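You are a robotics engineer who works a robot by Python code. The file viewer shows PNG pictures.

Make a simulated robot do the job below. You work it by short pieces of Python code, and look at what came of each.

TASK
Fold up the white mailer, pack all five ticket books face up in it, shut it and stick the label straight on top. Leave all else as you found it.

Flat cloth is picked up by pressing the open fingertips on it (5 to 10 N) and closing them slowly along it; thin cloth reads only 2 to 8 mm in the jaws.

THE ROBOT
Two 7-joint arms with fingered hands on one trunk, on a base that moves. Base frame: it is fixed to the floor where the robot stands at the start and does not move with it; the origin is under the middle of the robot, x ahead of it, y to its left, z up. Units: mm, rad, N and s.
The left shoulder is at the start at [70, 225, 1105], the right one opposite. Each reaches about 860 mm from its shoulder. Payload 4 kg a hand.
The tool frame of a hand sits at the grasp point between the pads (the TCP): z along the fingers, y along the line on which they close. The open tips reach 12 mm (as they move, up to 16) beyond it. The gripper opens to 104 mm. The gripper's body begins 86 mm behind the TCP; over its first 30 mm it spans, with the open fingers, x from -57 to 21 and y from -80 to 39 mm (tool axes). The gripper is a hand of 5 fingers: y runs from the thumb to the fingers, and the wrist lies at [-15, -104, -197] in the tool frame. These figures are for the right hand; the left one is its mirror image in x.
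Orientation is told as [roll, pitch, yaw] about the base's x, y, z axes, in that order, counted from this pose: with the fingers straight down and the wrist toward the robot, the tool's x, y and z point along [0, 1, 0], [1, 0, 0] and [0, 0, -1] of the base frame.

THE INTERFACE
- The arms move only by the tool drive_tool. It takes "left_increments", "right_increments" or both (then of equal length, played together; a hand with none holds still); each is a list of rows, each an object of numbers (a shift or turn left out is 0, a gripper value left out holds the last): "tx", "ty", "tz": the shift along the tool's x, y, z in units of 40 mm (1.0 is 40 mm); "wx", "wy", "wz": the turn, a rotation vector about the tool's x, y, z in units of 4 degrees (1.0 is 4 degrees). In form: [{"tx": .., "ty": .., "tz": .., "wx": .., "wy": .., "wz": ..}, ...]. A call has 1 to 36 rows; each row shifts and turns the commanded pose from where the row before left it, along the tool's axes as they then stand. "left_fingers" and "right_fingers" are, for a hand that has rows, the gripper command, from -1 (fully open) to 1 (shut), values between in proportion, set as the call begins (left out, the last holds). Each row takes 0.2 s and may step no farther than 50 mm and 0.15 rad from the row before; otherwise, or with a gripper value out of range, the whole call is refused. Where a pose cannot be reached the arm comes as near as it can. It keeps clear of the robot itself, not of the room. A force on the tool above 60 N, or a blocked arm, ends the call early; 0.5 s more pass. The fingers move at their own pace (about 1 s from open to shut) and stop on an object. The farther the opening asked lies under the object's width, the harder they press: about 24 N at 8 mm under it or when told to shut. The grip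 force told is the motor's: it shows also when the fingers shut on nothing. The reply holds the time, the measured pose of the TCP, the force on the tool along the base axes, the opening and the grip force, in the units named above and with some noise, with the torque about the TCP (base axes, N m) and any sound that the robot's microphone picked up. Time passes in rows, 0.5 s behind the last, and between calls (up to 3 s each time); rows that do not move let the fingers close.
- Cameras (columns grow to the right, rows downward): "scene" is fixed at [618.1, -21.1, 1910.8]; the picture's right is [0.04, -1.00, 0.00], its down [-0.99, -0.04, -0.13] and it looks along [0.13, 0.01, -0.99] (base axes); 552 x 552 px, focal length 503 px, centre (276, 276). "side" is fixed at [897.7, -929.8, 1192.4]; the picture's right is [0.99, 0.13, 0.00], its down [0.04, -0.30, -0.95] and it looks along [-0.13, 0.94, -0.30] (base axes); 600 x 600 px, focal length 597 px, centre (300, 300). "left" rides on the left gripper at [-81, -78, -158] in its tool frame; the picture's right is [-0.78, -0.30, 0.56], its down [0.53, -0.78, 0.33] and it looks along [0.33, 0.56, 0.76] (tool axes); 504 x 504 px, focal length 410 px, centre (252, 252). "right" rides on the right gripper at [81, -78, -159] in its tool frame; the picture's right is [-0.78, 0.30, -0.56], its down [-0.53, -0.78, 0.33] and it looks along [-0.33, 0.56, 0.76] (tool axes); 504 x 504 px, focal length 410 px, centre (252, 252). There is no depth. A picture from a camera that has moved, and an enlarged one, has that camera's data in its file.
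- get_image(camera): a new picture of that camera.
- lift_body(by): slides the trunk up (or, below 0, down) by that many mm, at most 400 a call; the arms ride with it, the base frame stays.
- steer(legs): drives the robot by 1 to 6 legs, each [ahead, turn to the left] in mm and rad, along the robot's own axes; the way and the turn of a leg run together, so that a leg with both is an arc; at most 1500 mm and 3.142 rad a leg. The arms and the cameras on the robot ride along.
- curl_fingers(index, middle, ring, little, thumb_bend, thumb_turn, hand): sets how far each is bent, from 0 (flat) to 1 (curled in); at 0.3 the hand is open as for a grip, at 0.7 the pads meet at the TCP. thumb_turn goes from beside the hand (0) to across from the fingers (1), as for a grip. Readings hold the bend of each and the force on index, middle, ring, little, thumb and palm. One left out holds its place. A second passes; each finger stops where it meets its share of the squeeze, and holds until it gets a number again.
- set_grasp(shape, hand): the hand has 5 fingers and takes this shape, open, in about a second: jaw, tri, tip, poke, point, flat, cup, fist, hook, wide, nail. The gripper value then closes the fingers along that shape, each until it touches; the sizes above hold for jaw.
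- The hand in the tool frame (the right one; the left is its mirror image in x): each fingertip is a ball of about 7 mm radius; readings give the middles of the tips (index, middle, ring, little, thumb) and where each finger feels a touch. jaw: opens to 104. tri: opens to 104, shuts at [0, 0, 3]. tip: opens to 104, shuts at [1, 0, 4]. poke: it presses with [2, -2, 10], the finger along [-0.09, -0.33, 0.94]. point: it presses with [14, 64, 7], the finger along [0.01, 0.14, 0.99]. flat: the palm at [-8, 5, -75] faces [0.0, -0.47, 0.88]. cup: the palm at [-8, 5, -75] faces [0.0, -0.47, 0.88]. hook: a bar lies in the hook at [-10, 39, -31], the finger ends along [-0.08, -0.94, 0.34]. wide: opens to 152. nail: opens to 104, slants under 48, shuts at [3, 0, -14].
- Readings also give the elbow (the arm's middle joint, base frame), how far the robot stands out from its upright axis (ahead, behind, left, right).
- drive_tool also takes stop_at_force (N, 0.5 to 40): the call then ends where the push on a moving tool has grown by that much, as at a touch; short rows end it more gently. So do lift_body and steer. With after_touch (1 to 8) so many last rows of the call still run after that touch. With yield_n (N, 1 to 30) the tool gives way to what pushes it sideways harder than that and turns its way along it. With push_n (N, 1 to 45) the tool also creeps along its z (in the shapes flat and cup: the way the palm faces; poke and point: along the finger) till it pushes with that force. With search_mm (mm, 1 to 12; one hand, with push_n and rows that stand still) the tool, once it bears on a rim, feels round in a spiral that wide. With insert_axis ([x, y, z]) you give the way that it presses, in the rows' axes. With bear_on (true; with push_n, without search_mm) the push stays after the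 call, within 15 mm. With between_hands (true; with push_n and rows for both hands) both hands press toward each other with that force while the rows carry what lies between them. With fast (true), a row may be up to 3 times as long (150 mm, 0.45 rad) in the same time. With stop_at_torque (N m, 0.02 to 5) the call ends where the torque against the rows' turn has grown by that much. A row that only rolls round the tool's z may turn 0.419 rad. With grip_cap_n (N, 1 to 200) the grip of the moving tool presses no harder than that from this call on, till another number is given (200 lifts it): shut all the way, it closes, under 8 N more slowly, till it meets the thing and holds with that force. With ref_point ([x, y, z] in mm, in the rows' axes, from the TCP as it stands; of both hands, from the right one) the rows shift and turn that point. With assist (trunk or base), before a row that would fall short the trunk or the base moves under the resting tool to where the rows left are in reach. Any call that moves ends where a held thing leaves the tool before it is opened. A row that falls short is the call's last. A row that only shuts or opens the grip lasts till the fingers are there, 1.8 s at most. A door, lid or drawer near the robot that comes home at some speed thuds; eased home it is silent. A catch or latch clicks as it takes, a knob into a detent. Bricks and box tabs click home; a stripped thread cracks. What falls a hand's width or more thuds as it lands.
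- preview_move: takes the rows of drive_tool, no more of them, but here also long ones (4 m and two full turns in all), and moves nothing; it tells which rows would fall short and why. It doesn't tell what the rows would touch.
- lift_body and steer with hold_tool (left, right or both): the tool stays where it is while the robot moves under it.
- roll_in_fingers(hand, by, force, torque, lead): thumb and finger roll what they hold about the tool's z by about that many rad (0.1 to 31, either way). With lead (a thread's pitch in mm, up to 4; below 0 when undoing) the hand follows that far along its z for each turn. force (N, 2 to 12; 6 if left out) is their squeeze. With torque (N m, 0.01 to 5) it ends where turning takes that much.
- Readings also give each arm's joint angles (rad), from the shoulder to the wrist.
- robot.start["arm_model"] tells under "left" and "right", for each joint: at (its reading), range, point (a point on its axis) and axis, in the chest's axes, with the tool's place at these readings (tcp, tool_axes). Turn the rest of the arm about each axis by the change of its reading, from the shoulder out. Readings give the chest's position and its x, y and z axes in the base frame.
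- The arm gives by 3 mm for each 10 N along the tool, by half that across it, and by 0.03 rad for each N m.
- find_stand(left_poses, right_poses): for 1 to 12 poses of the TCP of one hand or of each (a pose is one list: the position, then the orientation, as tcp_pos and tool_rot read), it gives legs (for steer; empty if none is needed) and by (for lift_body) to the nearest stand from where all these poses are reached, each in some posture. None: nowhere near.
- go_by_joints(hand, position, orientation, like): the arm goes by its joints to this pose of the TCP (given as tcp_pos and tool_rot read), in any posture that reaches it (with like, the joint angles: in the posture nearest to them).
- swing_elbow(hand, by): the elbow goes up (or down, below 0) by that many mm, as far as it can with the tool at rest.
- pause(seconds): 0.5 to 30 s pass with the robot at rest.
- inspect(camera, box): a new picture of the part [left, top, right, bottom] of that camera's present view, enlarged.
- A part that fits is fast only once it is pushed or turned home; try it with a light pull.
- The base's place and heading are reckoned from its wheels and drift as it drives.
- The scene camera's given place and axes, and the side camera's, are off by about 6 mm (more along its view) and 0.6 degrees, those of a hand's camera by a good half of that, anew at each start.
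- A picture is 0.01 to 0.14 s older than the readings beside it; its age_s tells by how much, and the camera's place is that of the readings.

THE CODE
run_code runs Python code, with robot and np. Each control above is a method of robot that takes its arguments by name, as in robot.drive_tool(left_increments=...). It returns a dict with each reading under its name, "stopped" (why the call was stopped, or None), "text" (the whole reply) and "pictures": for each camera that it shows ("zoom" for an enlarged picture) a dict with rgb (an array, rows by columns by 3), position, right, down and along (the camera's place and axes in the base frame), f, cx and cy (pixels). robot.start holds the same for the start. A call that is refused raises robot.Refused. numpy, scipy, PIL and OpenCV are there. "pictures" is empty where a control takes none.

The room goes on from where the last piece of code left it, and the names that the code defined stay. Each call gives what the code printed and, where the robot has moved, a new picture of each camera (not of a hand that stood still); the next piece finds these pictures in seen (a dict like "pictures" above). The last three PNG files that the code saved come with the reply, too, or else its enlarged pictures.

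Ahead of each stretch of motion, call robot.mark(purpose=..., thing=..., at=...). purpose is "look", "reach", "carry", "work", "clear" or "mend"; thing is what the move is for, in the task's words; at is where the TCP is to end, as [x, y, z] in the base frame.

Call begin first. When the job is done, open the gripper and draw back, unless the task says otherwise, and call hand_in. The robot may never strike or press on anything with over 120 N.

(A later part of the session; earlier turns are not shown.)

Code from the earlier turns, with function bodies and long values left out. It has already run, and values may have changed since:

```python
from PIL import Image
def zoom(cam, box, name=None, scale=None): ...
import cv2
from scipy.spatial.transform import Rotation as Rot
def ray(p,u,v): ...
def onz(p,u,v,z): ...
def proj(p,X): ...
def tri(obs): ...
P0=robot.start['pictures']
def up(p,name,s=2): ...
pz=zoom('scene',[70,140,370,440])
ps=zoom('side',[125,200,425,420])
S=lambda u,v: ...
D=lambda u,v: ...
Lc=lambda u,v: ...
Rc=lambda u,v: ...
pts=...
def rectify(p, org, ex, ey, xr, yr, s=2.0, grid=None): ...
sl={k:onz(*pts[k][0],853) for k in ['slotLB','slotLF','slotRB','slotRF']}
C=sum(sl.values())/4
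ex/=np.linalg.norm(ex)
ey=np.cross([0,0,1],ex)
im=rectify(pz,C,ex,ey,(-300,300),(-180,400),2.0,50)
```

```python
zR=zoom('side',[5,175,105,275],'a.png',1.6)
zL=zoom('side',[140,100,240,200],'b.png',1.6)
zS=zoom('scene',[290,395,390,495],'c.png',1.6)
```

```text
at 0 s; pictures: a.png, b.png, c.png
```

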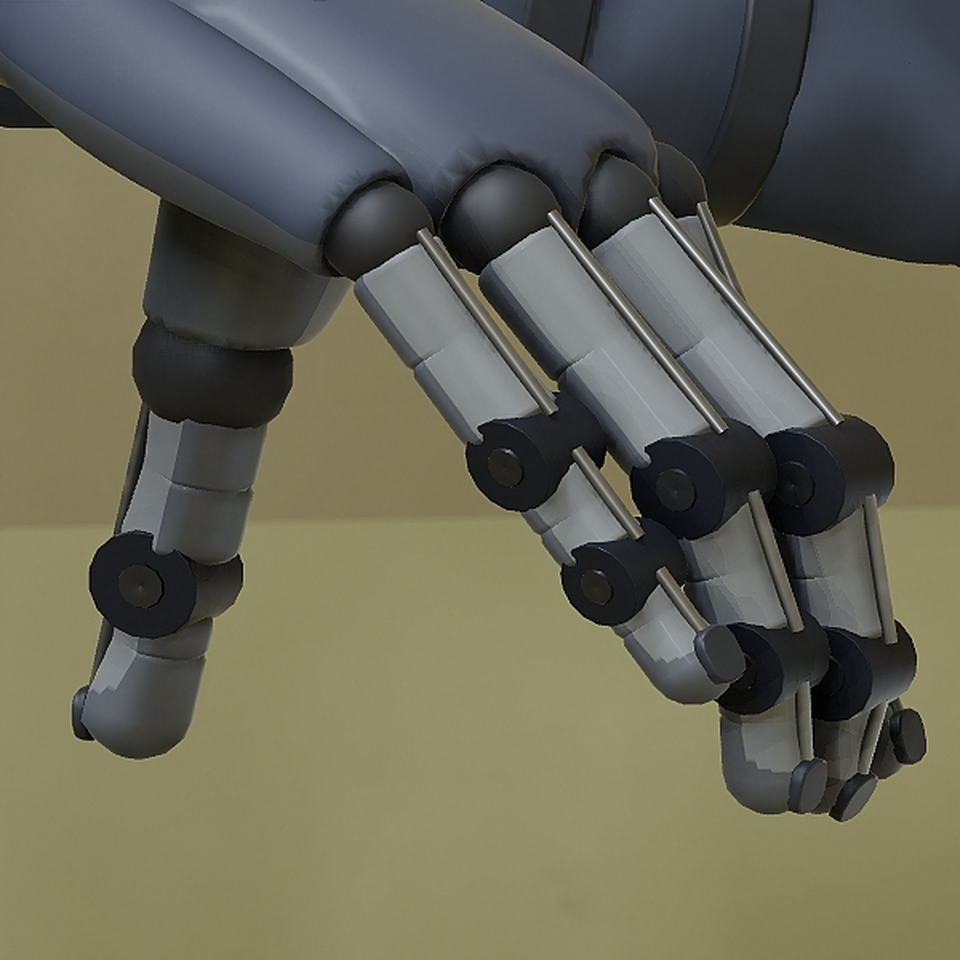

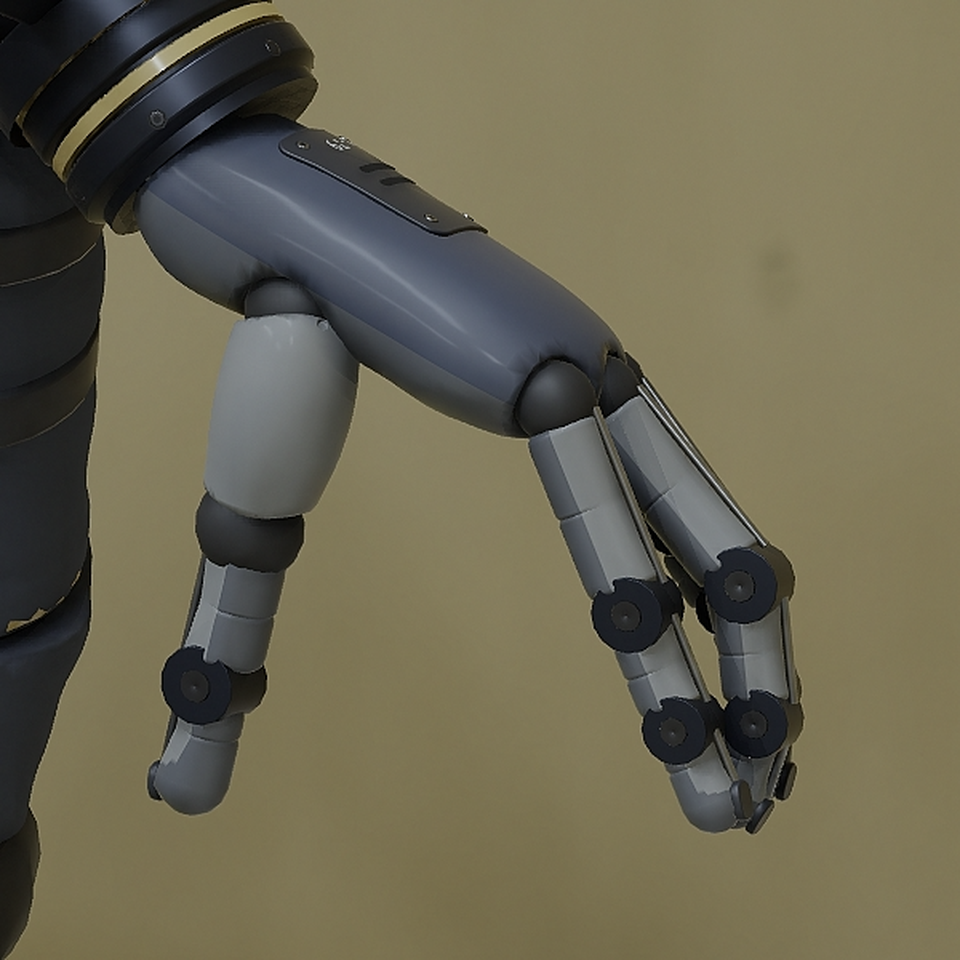

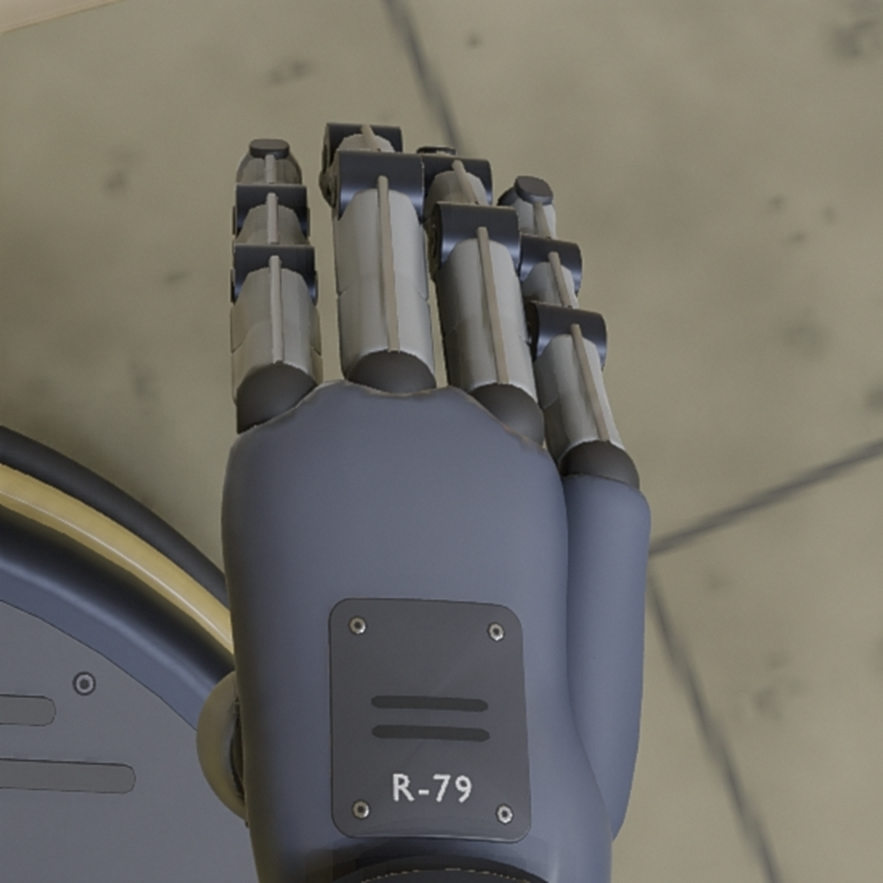

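```python
zA=zoom('side',[130,270,230,370],'a.png',1.7)
zB=zoom('side',[310,250,410,350],'b.png',1.7)
zC=zoom('side',[220,240,320,340],'c.png',1.7)
```

```text
at 0 s; pictures: a.png, b.png, c.png
```

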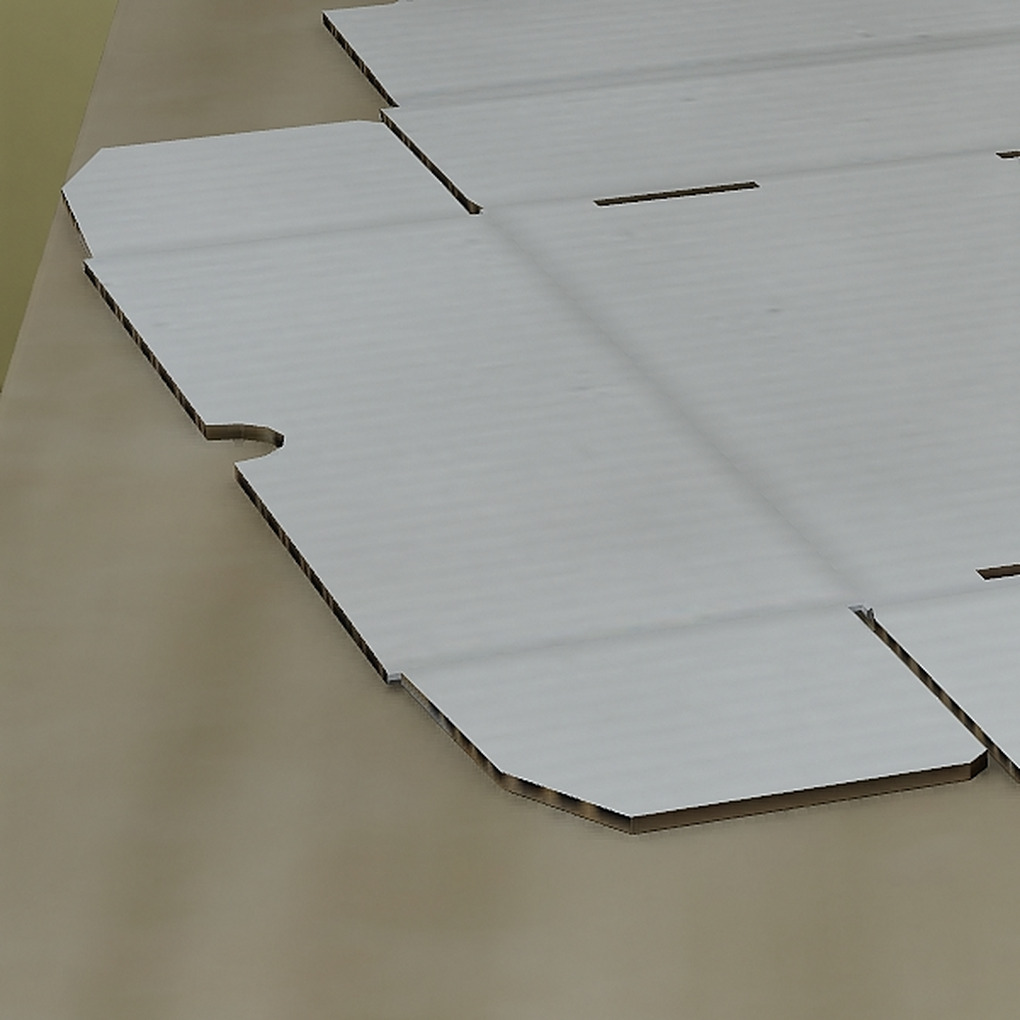

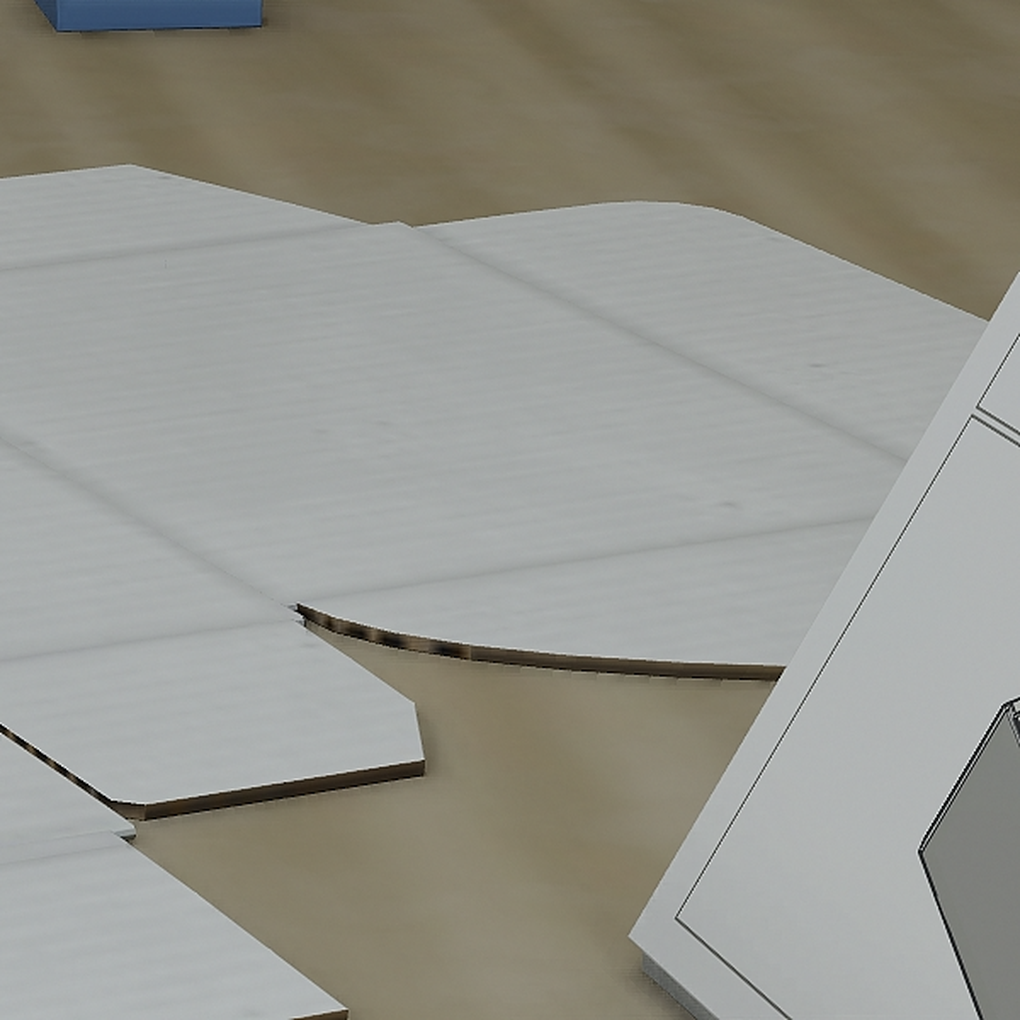

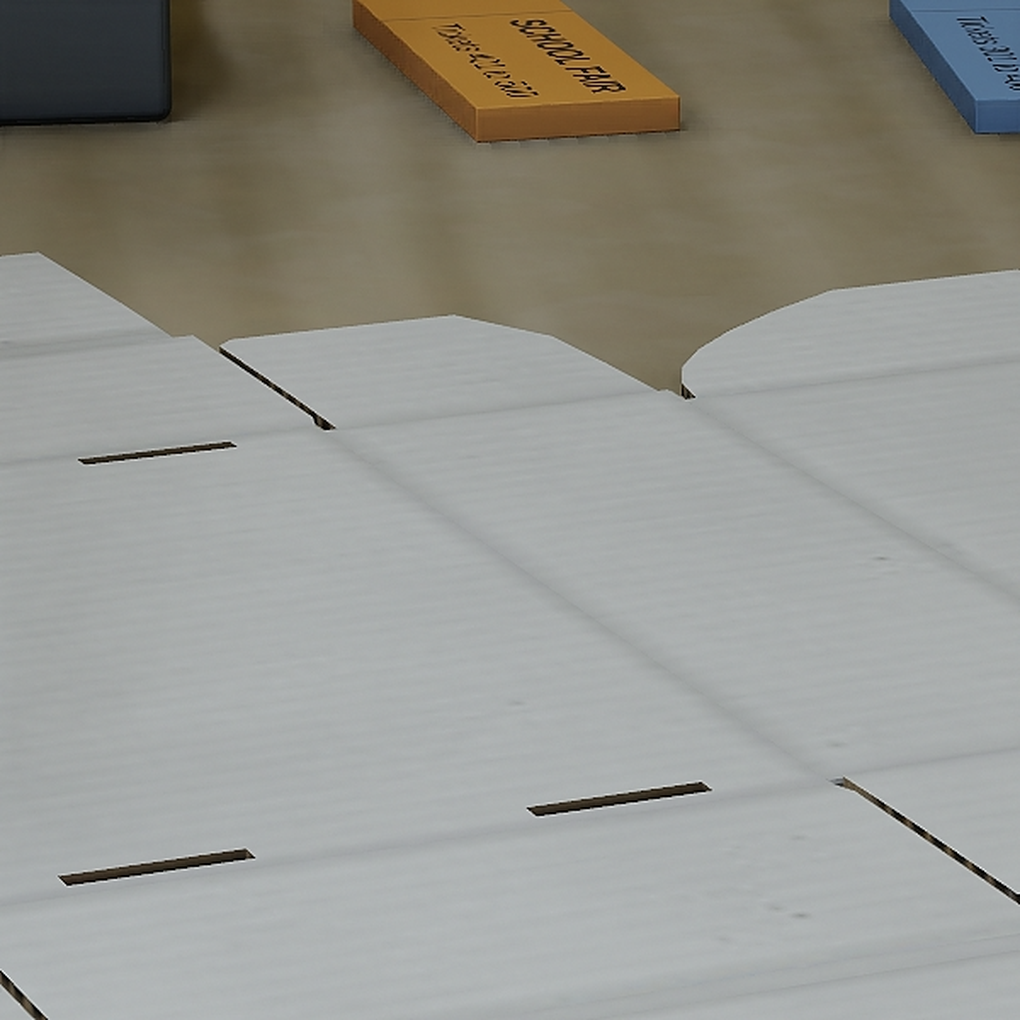

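```python
from scipy.optimize import least_squares
R0=np.array([[0,1,0],[1,0,0],[0,0,-1.]]).T
def Rof(rpy): return Rot.from_euler('xyz',rpy).as_matrix()@R0
def rpyof(R): return Rot.from_matrix(R@R0.T).as_euler('xyz')
def pose(r,h): return np.array(r[h+'_tcp_pos'],float),Rof(r[h+'_tool_rot'])
def tips(r,h):
    p,R=pose(r,h); return p+np.array(r[h+'_fingertips'])@R.T
r0=robot.start
tR=tips(r0,'right');tL=tips(r0,'left')
# correction: small rotation (camera axes) and shift (camera axes)
COR={k:np.zeros(6) for k in ['scene','side','left','right']}
def fix(p,cam,c=None):
    c=COR[cam] if c is None else c
    A=np.array([p['right'],p['down'],p['along']],float).T
    u,_,vt=np.linalg.svd(A);A=u@vt
    A2=A@Rot.from_rotvec(c[:3]).as_matrix()
    q=dict(p);q['position']=np.array(p['position'])+A@c[3:];q['right'],q['down'],q['along']=A2.T
    return q
cams={'S':'scene','D':'side','L':'left','R':'right'}
OBS=[]  # (point name, cam, pic, u, v, sigma_px)
def camof(p):
    for k in P0:
        if np.allclose(P0[k]['position'],p['position'],atol=3): return k
for k,o in pts.items():
    for p,u,v in o: OBS.append((k,camof(p),p,u,v,0.5))
more={
'cLF':[S(438,905),Lc(1008,640)][:1],
'cRF':[S(799,688),(zA,852/1.7,607/1.7),Rc(360,243)],
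'cLB':[S(301,663),(zC,333/1.7,429/1.7),Lc(699,450)],
'cRB':[S(659,452),(zC,845/1.7,779/1.7),Lc(918,47)],
'ridgeLF':[S(314,977),(zA,381/1.7,110/1.7),Lc(945,759)],
'wingL':[S(49,424),(zB,130/1.7,164/1.7)],
'lidL':[S(127,319),(zB,398/1.7,221/1.7),Lc(432,340)],
'notchL':[S(667,917),(zA,205/1.7,426/1.7),Rc(62,345)],
'fwR':[S(865,802),(zA,389/1.7,676/1.7),Rc(381,381)],
}
for k,o in more.items():
    if len(o)>1:
        for p,u,v in o: OBS.append((k,camof(p),p,u,v,1.0 if p['f']<1500 else 2.0))
KN=[(tR[4],'side',zR,140/1.6,703/1.6),(tR[3],'side',zR,682/1.6,655/1.6),(tR[2],'side',zR,768/1.6,768/1.6),
    (tL[4],'side',zL,194/1.6,775/1.6),(tL[0],'side',zL,708/1.6,800/1.6),
    (tR[0],'scene',zS,269/1.6,176/1.6),(tR[3],'scene',zS,527/1.6,214/1.6),
    (tR[4],'right',P0['right'],409/2,918/2),(tR[0],'right',P0['right'],546/2,448/2),(tR[2],'right',P0['right'],645/2,505/2),(tR[1],'right',P0['right'],592/2,481/2),
    (tL[4],'left',P0['left'],597/2,903/2),(tL[0],'left',P0['left'],463/2,456/2),(tL[2],'left',P0['left'],368/2,512/2),(tL[1],'left',P0['left'],420/2,489/2)]
for X,c,p,u,v in KN: print(c,proj(p,X)[0]-[u,v], 'mm',(proj(p,X)[0]-[u,v])*np.linalg.norm(X-p['position'])/p['f'])
names=sorted(set(o[0] for o in OBS)); CN=['scene','side','left','right']
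def bundle():
    X0=[tri([(o[2],o[3],o[4]) for o in OBS if o[0]==n])[0][:2] for n in names]
    def res(x):
        out=[];cs={c:x[6*i:6*i+6] for i,c in enumerate(CN)};z=x[24];X={n:np.r_[x[25+2*i:27+2*i],z] for i,n in enumerate(names)}
        for c in CN:
            s=1 if c in('scene','side') else 0.6
            out+=list(cs[c][:3]/(0.007*s))+list(cs[c][3:]/(np.array([4,4,8])*s))
        for n,c,p,u,v,sg in OBS: out+=list((proj(fix(p,c,cs[c]),X[n])[0]-[u,v])/sg)
        for Xk,c,p,u,v in KN: out+=list((proj(fix(p,c,cs[c]),Xk)[0]-[u,v])*np.linalg.norm(Xk-p['position'])/p['f']/1.2)
        return np.array(out)
    s=least_squares(res,np.r_[np.zeros(24),853,np.ravel(X0)],x_scale='jac',loss='soft_l1')
    return s
s=bundle()
for i,c in enumerate(CN): COR[c]=s.x[6*i:6*i+6]; print(c,np.degrees(COR[c][:3])*10,COR[c][3:])
print('z',s.x[24],'cost',s.cost, np.abs(s.fun).max())
BP={n:np.r_[s.x[25+2*i:27+2*i],s.x[24]] for i,n in enumerate(names)}
for n in names: print(n,BP[n])
```

```text
side [23.5  4.5] mm [6.5 1.2]
side [25.3  1.7] mm [6.3 0.4]
side [19.7 -5.9] mm [ 5.  -1.5]
side [11.6  1.6] mm [4.2 0.6]
side [13.9 -5.4] mm [ 4.9 -1.9]
scene [ 6.3 22.4] mm [2.1 7.5]
scene [ 7.6 21.7] mm [2.5 7.2]
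right [-6.3  1.4] mm [-2.8  0.6]
right [-5.2  7.2] mm [-2.9  3.9]
right [-5.6  8.7] mm [-3.2  5.1]
right [-5.2  6.5] mm [-3.   3.7]
left [ 9.3 10. ] mm [4.1 4.4]
left [5.1 2.6] mm [2.8 1.4]
left [3.  2.2] mm [1.7 1.3]
left [5.9 3.1] mm [3.3 1.8]
scene [-2.6  0.  -2.4] [ 0.1  1.5 -5.1]
side [ 1.3  1.6 -4.8] [ 1.3 -0.8  5.5]
left [ 4.4 -0.5  0.6] [ 3.1  2.7 -6.8]
right [-1.8 -0.2  1.6] [-2.4  2.6  3.3]
z 852.6400970217326 cost 22.471700714945555 1.8316294834611306
LinF [431.1 291.9 852.6]
RinB [855.6 -95.9 852.6]
RinF [ 736.4 -173.2  852.6]
cLB [644.9 241.5 852.6]
cRB [775.8  42.7 852.6]
cRF [641.6 -44.2 852.6]
earLB [652.6 332.9 852.6]
earRF [ 633.6 -135.2  852.6]
fwR [579.6 -84.3 852.6]
lidL [838.2 358.  852.6]
notchL [508.8  23.5 852.6]
ridgeLF [469.5 221.  852.6]
slotLB [614.7 216.7 852.6]
slotLF [546.4 172.  852.6]
slotRB [739.9  25.6 852.6]
slotRF [671.5 -19.4 852.6]
wingL [775.8 397.5 852.6]
at 0 s; pictures: none, as the robot has not moved
```

```python
def img(cam):
    r=robot.get_image(camera=cam); return fix(r['pictures'][cam],cam)
def zm(cam,box,name=None,scale=None): return fix(zoom(cam,box,name,scale),cam)
sc=fix(P0['scene'],'scene'); sd=fix(P0['side'],'side')
C=np.mean([BP[k] for k in sl],0)
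ex=(BP['slotRB']+BP['slotRF']-BP['slotLB']-BP['slotLF']); print(np.linalg.norm(ex)/2); ex/=np.linalg.norm(ex); ey=np.cross([0,0,1],ex)
print(C,np.degrees(np.arctan2(ey[1],ey[0])))
e1=zm('scene',[60,400,170,510],'a.png',1.5); e2=zm('scene',[442,280,552,390],'b.png',1.5)
th=np.radians(17); EX=np.array([np.sin(th),-np.cos(th),0]);EY=np.array([np.cos(th),np.sin(th),0])
im=rectify(sc,np.array([0,0,850.]),EX,EY,(-750,850),(300,1250),0.8,100)
im2=rectify(sd,np.array([0,0,850.]),EX,EY,(-750,850),(300,1250),0.8,100)
Image.fromarray(np.vstack([im,im2])).save('c.png')
```

```text
228.5506071902384
[643.1  98.8 852.6] 33.19323629674227
at 0 s; pictures: a.png, b.png, c.png
```

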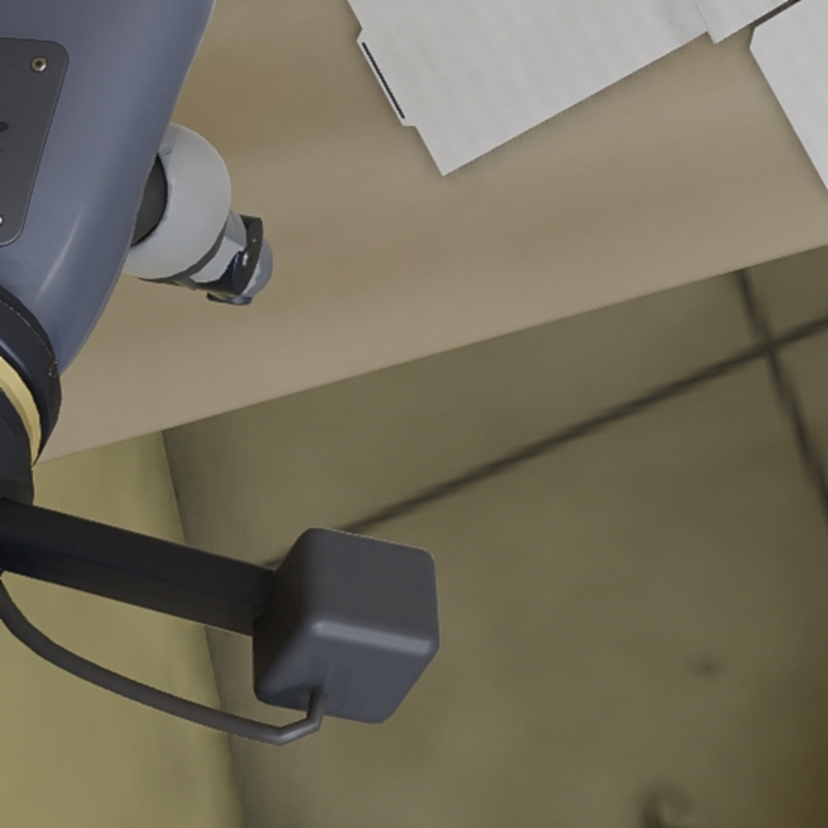

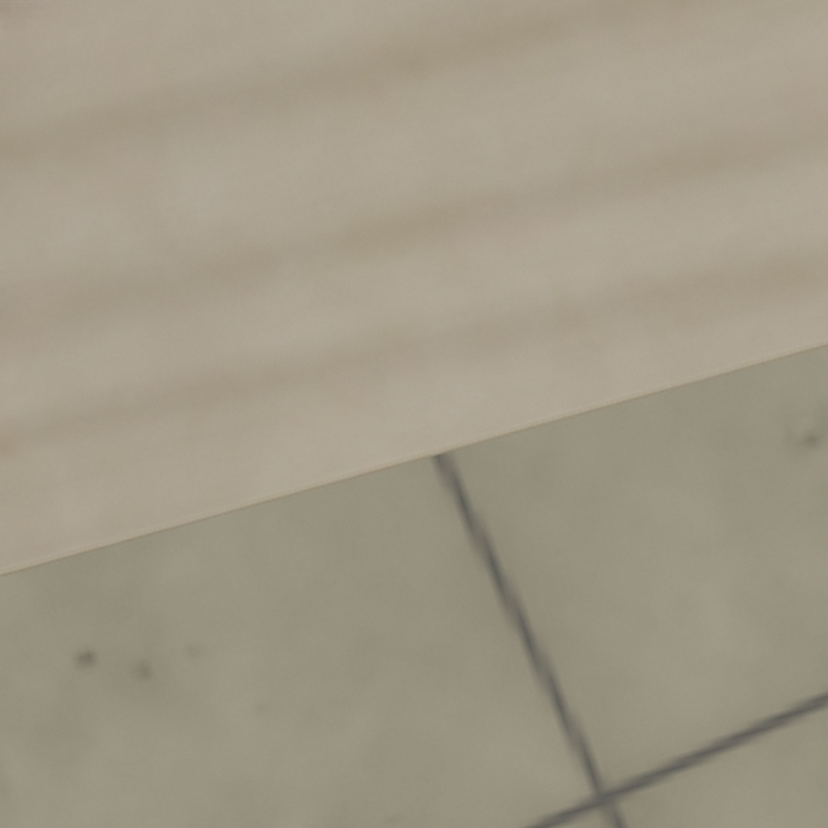

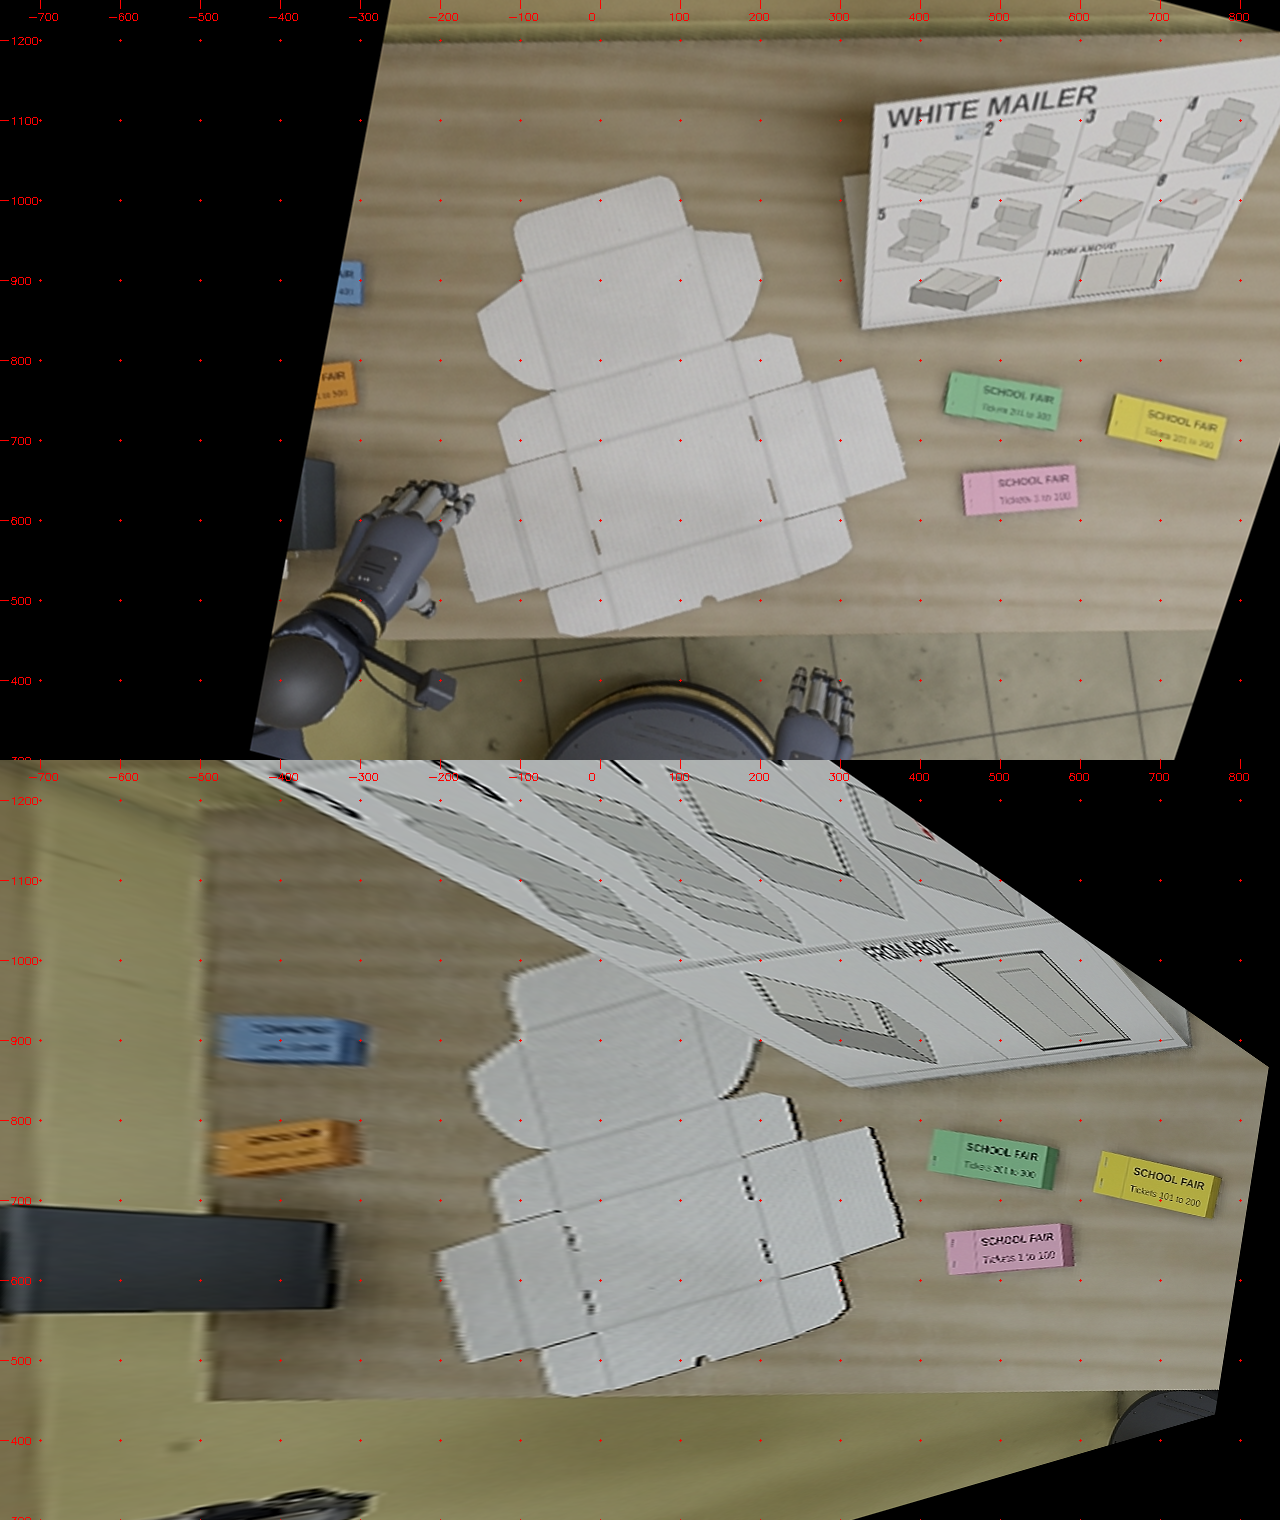

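```python
E=[onz(e1,40/1.5,462/1.5,849),onz(e1,828/1.5,243/1.5,849),onz(e2,0,575/1.5,849),onz(e2,828/1.5,344/1.5,849)]
d=E[3]-E[0]; EX=d/np.linalg.norm(d); EY=np.cross([0,0,1],EX); TH=np.arctan2(EY[1],EY[0]); print(np.degrees(TH),[round(e@EY,1) for e in E])
YE=np.mean([e@EY for e in E]); ZT=850.
RT=np.array([EX,EY,[0,0,1]]).T   # table frame -> base frame; table frame origin: on the edge, at table height
OT=EY*YE+np.array([0,0,ZT])
def W(p): return OT+np.asarray(p,float)@RT.T
def T(p): return (np.asarray(p,float)-OT)@RT
print('blank centre',T(C),'robot',T([0,0,0]),'wall',T(onz(e1,162/1.5,432/1.5,0)),T(onz(e1,245/1.5,828/1.5,0)))
AM=robot.start['arm_model']
def fk(h,q,full=False):
    m=AM[h];R=np.eye(3);t=np.zeros(3);P=[];A=[]
    for i in range(7):
        a=np.array(m['axis'][i]);p=np.array(m['point'][i]);P.append(R@p+t);A.append(R@a)
        Ri=Rot.from_rotvec(a/np.linalg.norm(a)*(q[i]-m['at'][i])).as_matrix()
        t=t+R@(p-Ri@p);R=R@Ri
    pos=R@np.array(m['tcp'])+t;Rt=R@np.array(m['tool_axes']).T
    return (pos,Rt,np.array(P),np.array(A)) if full else (pos,Rt)
def ik(h,p,R,q0,it=60):
    lo,hi=np.array(AM[h]['range']).T;q=np.array(q0,float);mid=(lo+hi)/2;half=(hi-lo)/2
    for k in range(it):
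        pos,Rt,P,A=fk(h,q,True)
        e=np.r_[(p-pos)/300,Rot.from_matrix(R@Rt.T).as_rotvec()]
        J=np.vstack([np.cross(A,pos-P).T/300,A.T])
        Ji=J.T@np.linalg.inv(J@J.T+1e-3*np.eye(6))
        g=-((q-mid)/half)**5*0.5
        dq=Ji@e+(np.eye(7)-np.linalg.pinv(J)@J)@g*(k<it-10)
        q=np.clip(q+dq*min(1,0.3/max(1e-9,np.abs(dq).max())),lo,hi)
    pos,Rt,P,A=fk(h,q,True)
    return q,np.linalg.norm(p-pos),np.linalg.norm(Rot.from_matrix(R@Rt.T).as_rotvec()),np.min(np.minimum(q-lo,hi-q)),P
# orientation in the table frame: yaw (deg, + = left), pitch (deg, + = fingers tilt forward), roll (deg, about the hand's forward axis)
RD=np.array([[-1,0,0],[0,1,0],[0,0,-1.]]).T
def ori(yaw=0,pitch=0,roll=0): return Rot.from_euler('ZXY',[yaw,pitch,roll],degrees=True).as_matrix()@RD
def check(h,pT,RTl,stand,zc):
    X,Y,hd=stand; Rc_=Rot.from_euler('z',90+hd,degrees=True).as_matrix(); o=np.array([X,Y,zc-ZT])
    q,ep,er,mg,P=ik(h,Rc_.T@(np.array(pT)-o),Rc_.T@RTl,AM[h]['at'])
    return f"err {ep:.0f} {er:.2f} margin {mg:.2f} q {np.round(q,2).tolist()} elbow {Rc_@P[3]+o}"
def tcp_for(tipT,R,tipl): return np.array(tipT,float)-R@np.array(tipl,float)
FT=[-5,105,-19]
Xb=100;Yb=40
tests=[('left','hold0',[Xb-10,189-40,14],ori(16)),('left','hold',[Xb-10,Yb-40,14],ori(0)),('left','seesaw',[Xb-10,Yb-40,14],ori(0,20)),('left','hold90',[Xb-30,Yb+10,14],ori(-90)),
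('right','wing90',tcp_for([Xb+110,Yb+225,10],ori(90),FT),ori(90)),('right','wing70',tcp_for([Xb+110,Yb+225,10],ori(70,10),FT),ori(70,10)),
('right','back',tcp_for([Xb+90,Yb+100,55],ori(100),FT),ori(100)),
('right','front45',tcp_for([Xb+60,Yb-135,-20],ori(45),FT),ori(45)),('right','front10',tcp_for([Xb+60,Yb-135,-20],ori(10),FT),ori(10)),
('right','side',[Xb+118,Yb,30],ori(90)),('left','side',[Xb-118,Yb,30],ori(-90))]
for stand,zc in [((0,-YE,-17.5),1200),((30,-YE+95,0),1250),((100,-YE+60,0),1250)]:
    print(stand,zc)
    for h,n,p,R in tests: print('  ',h,n,check(h,p,R,stand,zc))
```

```text
17.688861341974615 [np.float64(454.0), np.float64(453.8), np.float64(453.9), np.float64(454.0)]
blank centre [101.3 188.8   2.6] robot [   0.  -453.9 -850. ] wall [-593.6 -102.4 -850. ] [-594.9 -292.7 -850. ]
(0, np.float64(-453.92651667939714), -17.5) 1200
   left hold0 err 0 0.00 margin 0.41 q [1.24, 0.37, -1.53, 1.52, 0.63, -1.6, 1.77] elbow [-200.1   -5.5  247.4]
   left hold err 0 0.00 margin 0.30 q [1.26, 0.42, -1.72, 2.03, 0.6, -1.71, 1.95] elbow [-216.2   -4.5  252.9]
   left seesaw err 0 0.00 margin 0.38 q [0.03, -0.02, -0.75, 2.07, -0.82, -1.5, 0.84] elbow [-165.1 -301.7   21.2]
   left hold90 err 0 0.00 margin 0.75 q [0.87, 0.69, -1.06, 1.76, 1.3, -1.08, -0.41] elbow [-317.4  -60.6  186.4]
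   right wing90 err 122 0.06 margin 0.32 q [1.27, 0.09, -1.09, 0.35, 1.66, -1.46, -1.72] elbow [ 341.9 -155.4  259.7]
   right wing70 err 68 0.02 margin 0.00 q [1.26, -0.01, -0.91, 0.03, 1.74, -1.31, -1.74] elbow [ 314.3 -147.   259.4]
   right back err 26 0.02 margin 0.04 q [1.38, -0.03, -1.06, 0.07, 1.63, -1.65, -1.98] elbow [ 307.3 -136.7  297.1]
   right front45 err 0 0.00 margin 0.23 q [0.51, 1.08, -1.14, 2.29, 0.83, -0.82, 0.07] elbow [ 532.2 -453.5  204. ]
   right front10 err 0 0.00 margin 0.04 q [0.28, 0.81, -1.21, 2.47, 0.03, -1.34, 0.92] elbow [ 474.1 -452.3  121.2]
   right side err 0 0.00 margin 0.67 q [1.11, 0.46, -1.18, 1.31, 1.72, -1.34, -1.17] elbow [ 442.3 -231.5  221.4]
   left side err 0 0.00 margin 0.60 q [0.75, 0.93, -0.92, 1.92, 1.43, -1.09, -0.52] elbow [-391.7  -98.3  205.2]
(30, np.float64(-358.92651667939714), 0) 1250
   left hold0 err 0 0.00 margin 0.34 q [0.98, 0.08, -1.48, 1.55, 0.34, -1.67, 1.68] elbow [-200.7  -13.6  217.5]
   left hold err 0 0.00 margin 0.33 q [0.04, -0.08, -0.96, 2.01, -0.53, -1.67, 0.8] elbow [-153.6 -263.    73.1]
   left seesaw err 0 0.00 margin 0.40 q [-0.12, 0.0, -1.06, 2.0, -0.93, -1.35, 0.95] elbow [-178.6 -319.3   71.3]
   left hold90 err 0 0.00 margin 0.72 q [0.81, 0.44, -1.24, 1.79, 1.15, -1.07, -0.42] elbow [-317.2  -62.2  193. ]
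   right wing90 err 0 0.00 margin 0.55 q [1.03, 0.49, -0.87, 0.58, 1.62, -1.44, -1.7] elbow [396.3 -27.2 256.2]
   right wing70 err 0 0.00 margin 0.82 q [0.65, 0.65, -0.58, 1.05, 1.63, -1.19, -1.35] elbow [ 446.1 -113.7  195.1]
   right back err 0 0.00 margin 0.63 q [0.9, 0.87, -1.02, 1.36, 1.8, -1.37, -1.45] elbow [ 495.4 -105.6  266.5]
   right front45 err 0 0.00 margin 0.06 q [-0.08, 1.38, -1.26, 2.45, -0.36, -0.63, 1.03] elbow [ 575.5 -289.4  319. ]
   right front10 err 0 0.00 margin 0.04 q [-0.34, 0.93, -1.25, 2.48, -0.7, -1.3, 1.32] elbow [ 509.2 -354.5  199. ]
   right side err 0 0.00 margin 0.56 q [0.67, 1.05, -1.03, 1.96, 1.6, -1.03, -0.93] elbow [ 533.  -169.9  266.6]
   left side err 0 0.00 margin 0.56 q [0.76, 0.69, -1.14, 1.95, 1.28, -1.09, -0.54] elbow [-391.  -100.4  212.3]
(100, np.float64(-393.92651667939714), 0) 1250
   left hold0 err 0 0.00 margin 0.41 q [0.94, 0.25, -1.37, 1.61, 0.31, -1.59, 1.54] elbow [-188.   -60.3  211.1]
   left hold err 0 0.00 margin 0.28 q [0.34, 0.27, -1.06, 2.11, -0.15, -1.72, 1.05] elbow [-194.9 -208.6   98.3]
   left seesaw err 0 0.00 margin 0.39 q [-0.1, 0.16, -0.91, 2.12, -0.75, -1.29, 0.89] elbow [-162.1 -344.2   72.2]
   left hold90 err 0 0.00 margin 0.77 q [0.8, 0.57, -1.14, 1.75, 1.31, -1.09, -0.64] elbow [-288.9 -113.1  205.4]
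   right wing90 err 1 0.00 margin 0.09 q [1.18, 0.19, -0.71, 0.13, 1.41, -1.4, -1.83] elbow [373.6 -15.9 291.1]
   right wing70 err 0 0.00 margin 0.88 q [0.75, 0.51, -0.67, 0.96, 1.56, -1.12, -1.28] elbow [ 474.2 -111.5  195.6]
   right back err 0 0.00 margin 0.65 q [0.97, 0.68, -1.07, 1.26, 1.74, -1.35, -1.36] elbow [518.8 -97.4 257.4]
   right front45 err 0 0.00 margin 0.07 q [0.03, 1.08, -1.22, 2.44, -0.08, -0.88, 0.74] elbow [ 607.9 -311.5  229.5]
   right front10 err 0 0.00 margin 0.12 q [-0.37, 0.58, -1.1, 2.4, -0.63, -1.37, 1.01] elbow [ 491.7 -418.8  130.7]
   right side err 0 0.00 margin 0.66 q [0.8, 0.83, -1.12, 1.85, 1.49, -1.06, -0.78] elbow [ 556.5 -148.7  242.1]
   left side err 0 0.00 margin 0.66 q [0.73, 0.81, -1.03, 1.85, 1.46, -1.12, -0.79] elbow [-351.  -155.4  227.7]
at 0 s; pictures: none, as the robot has not moved
```

```python
LAST={'r':r0}
def show(r,hands=('left','right')):
    if r.get('stopped'): print('STOPPED:',r['stopped'])
    for h in hands:
        if h+'_tcp_pos' not in r: continue
        p,R=poseT(r,h); e=Rot.from_matrix(R@RD.T).as_euler('ZXY',degrees=True)
        print(f"{h[0].upper()} t={r['time']:.1f} p{p} ypr{e} F{np.array(r[h+'_ft_force'])@RT} gap {r[h+'_finger_gap']} ff{r[h+'_finger forces']} q{np.round(r[h+'_joint angles'],2).tolist()} elb{T(r[h+'_elbow'])}")
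    for l in r['text'].split('\n'):
        if not l.startswith(('left_','right_','time','trunk travel','robot x','stands out','chest')): print('  >',l)
# drift: true = DR@reading + DT (table frame)
DR=np.eye(3);DT=np.zeros(3)
def poseT(r,h):
    p,R=pose(r,h); return DR@T(p)+DT, DR@RT.T@R
def tipsT(r,h):
    p,R=poseT(r,h); return p+np.array(r[h+'_fingertips'])@R.T
def mark(purpose,thing,at): robot.mark(purpose=purpose,thing=thing,at=[float(x) for x in np.round(W(at),0)])
mark('reach','white mailer',[105,152,14])
r=robot.steer(legs=[[100,float(TH)]]); show(r)
r=robot.lift_body(by=150,hold_tool='both'); show(r); LAST['r']=r
print(r['robot x, y, heading'],r['stands out'],r['chest position'])
```

```text
L t=1.7 p[-259.8  152.7  202.3] ypr[-0.4 -0.1  0. ] F[ 0.4 -0.2  0.4] gap 103.8 ff[0.0, 0.0, 0.0, 0.1, 0.0, 0.0] q[1.08, 0.8, -0.38, 2.05, 1.0, -2.01, 0.66] elb[-437.2  -62.6  160.8]
R t=1.7 p[133.6  73.  143. ] ypr[-0.4 -0.1  0. ] F[-0.3 -0.2 -0.4] gap 103.6 ff[0.1, 0.0, 0.0, 0.0, 0.0, 0.0] q[1.34, 0.63, -0.98, 2.36, 1.04, -2.01, 1.39] elb[426.7 -19.5 200.2]
L t=4.6 p[-259.8  153.   203. ] ypr[-0.4  0.   0. ] F[ 0.5 -0.7 -0.1] gap 103.8 ff[0.0, 0.1, 0.0, 0.0, 0.1, 0.0] q[0.61, 0.9, -0.38, 2.16, 0.8, -1.65, 0.68] elb[-460.6 -145.7  243.3]
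R t=4.6 p[134.1  71.9 141.7] ypr[-0.4 -0.1  0. ] F[ 0.1 -0.7  0.4] gap 103.6 ff[0.0, 0.1, 0.0, 0.1, 0.0, 0.0] q[1.03, 0.73, -1.26, 2.37, 0.58, -1.73, 1.41] elb[451.7 -64.7 276.9]
[100.8, 13.5, 0.298] [580.0, 270.0, 560.0, 503.0] [99.9, 14.6, 1253.9]
at 5 s; pictures: scene, right, left, side
```

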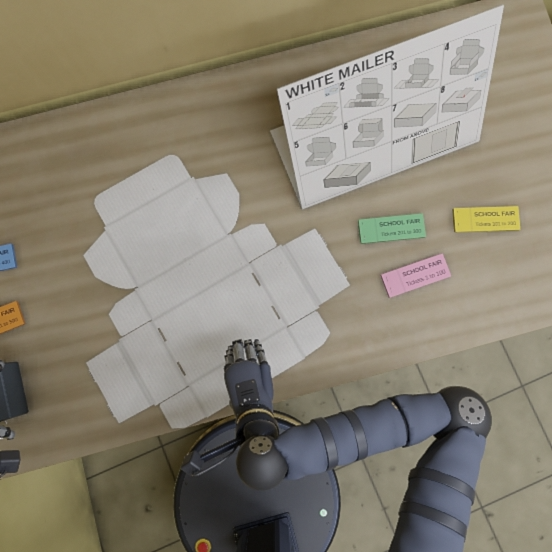

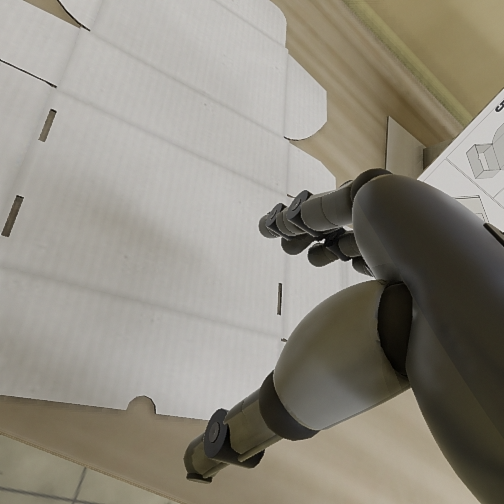

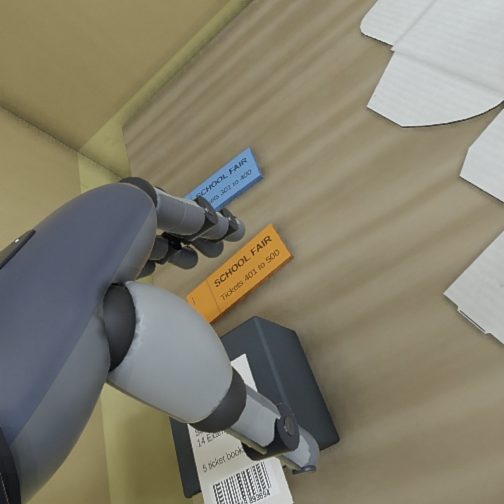

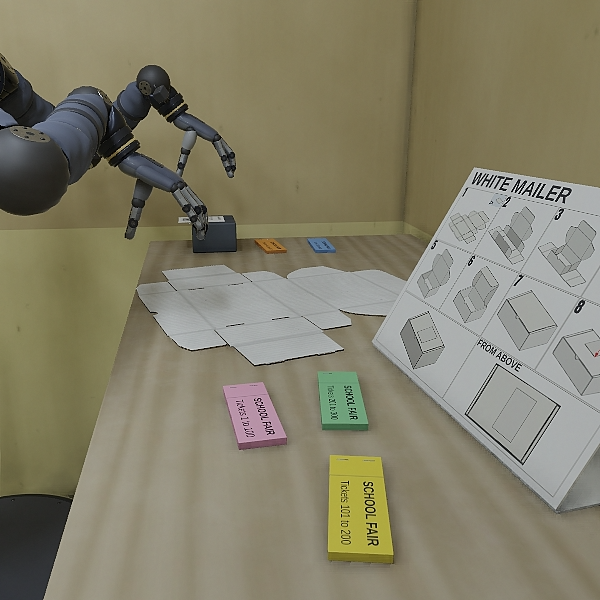

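```python
def camT(p,cam,fixed=False):
    q=p if fixed else fix(p,cam); q=dict(q)
    q['position']=T(q['position'])
    for k in('right','down','along'): q[k]=np.array(q[k])@RT
    if cam in('left','right'):
        q['position']=DR@q['position']+DT
        for k in('right','down','along'): q[k]=DR@q[k]
    return q
def G(cam): return camT(robot.get_image(camera=cam)['pictures'][cam],cam)
def Z(cam,box,name=None,scale=None): return camT(zoom(cam,box,name,scale),cam)
def draw(p,name,s=2,pts=(),lines=(),col=(255,0,0),crop=None):
    im=cv2.resize(p['rgb'],None,fx=s,fy=s,interpolation=cv2.INTER_CUBIC)
    for X in pts:
        u,v=proj(p,X)[0]*s-0.5; cv2.circle(im,(int(round(u)),int(round(v))),3,col,1,cv2.LINE_AA)
    for L in lines:
        L=np.array(L)
        if ((L-p['position'])@p['along']).min()<10: continue
        uv=((proj(p,L)*s-0.5)*16).astype(np.int32); cv2.polylines(im,[uv],False,col,1,cv2.LINE_AA,4)
    if name: Image.fromarray(im).save(name)
    return im
S1={k:camT(seen[k],k) for k in seen}
BT={k:T(v) for k,v in BP.items()}
draw(S1['right'],'a.png',pts=list(BT.values())+list(tipsT(r,'right')))
draw(S1['left'],'b.png',pts=list(BT.values())+list(tipsT(r,'left')))
zs=Z('side',[110,120,260,270]); draw(zs,'c.png',1.7,pts=list(tipsT(r,'left'))+list(tipsT(r,'right')))
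Lz1=Z('left',[150,290,360,500]); Lz2=Z('left',[150,130,360,340])
```

```text
at 5 s; pictures: a.png, b.png, c.png
```

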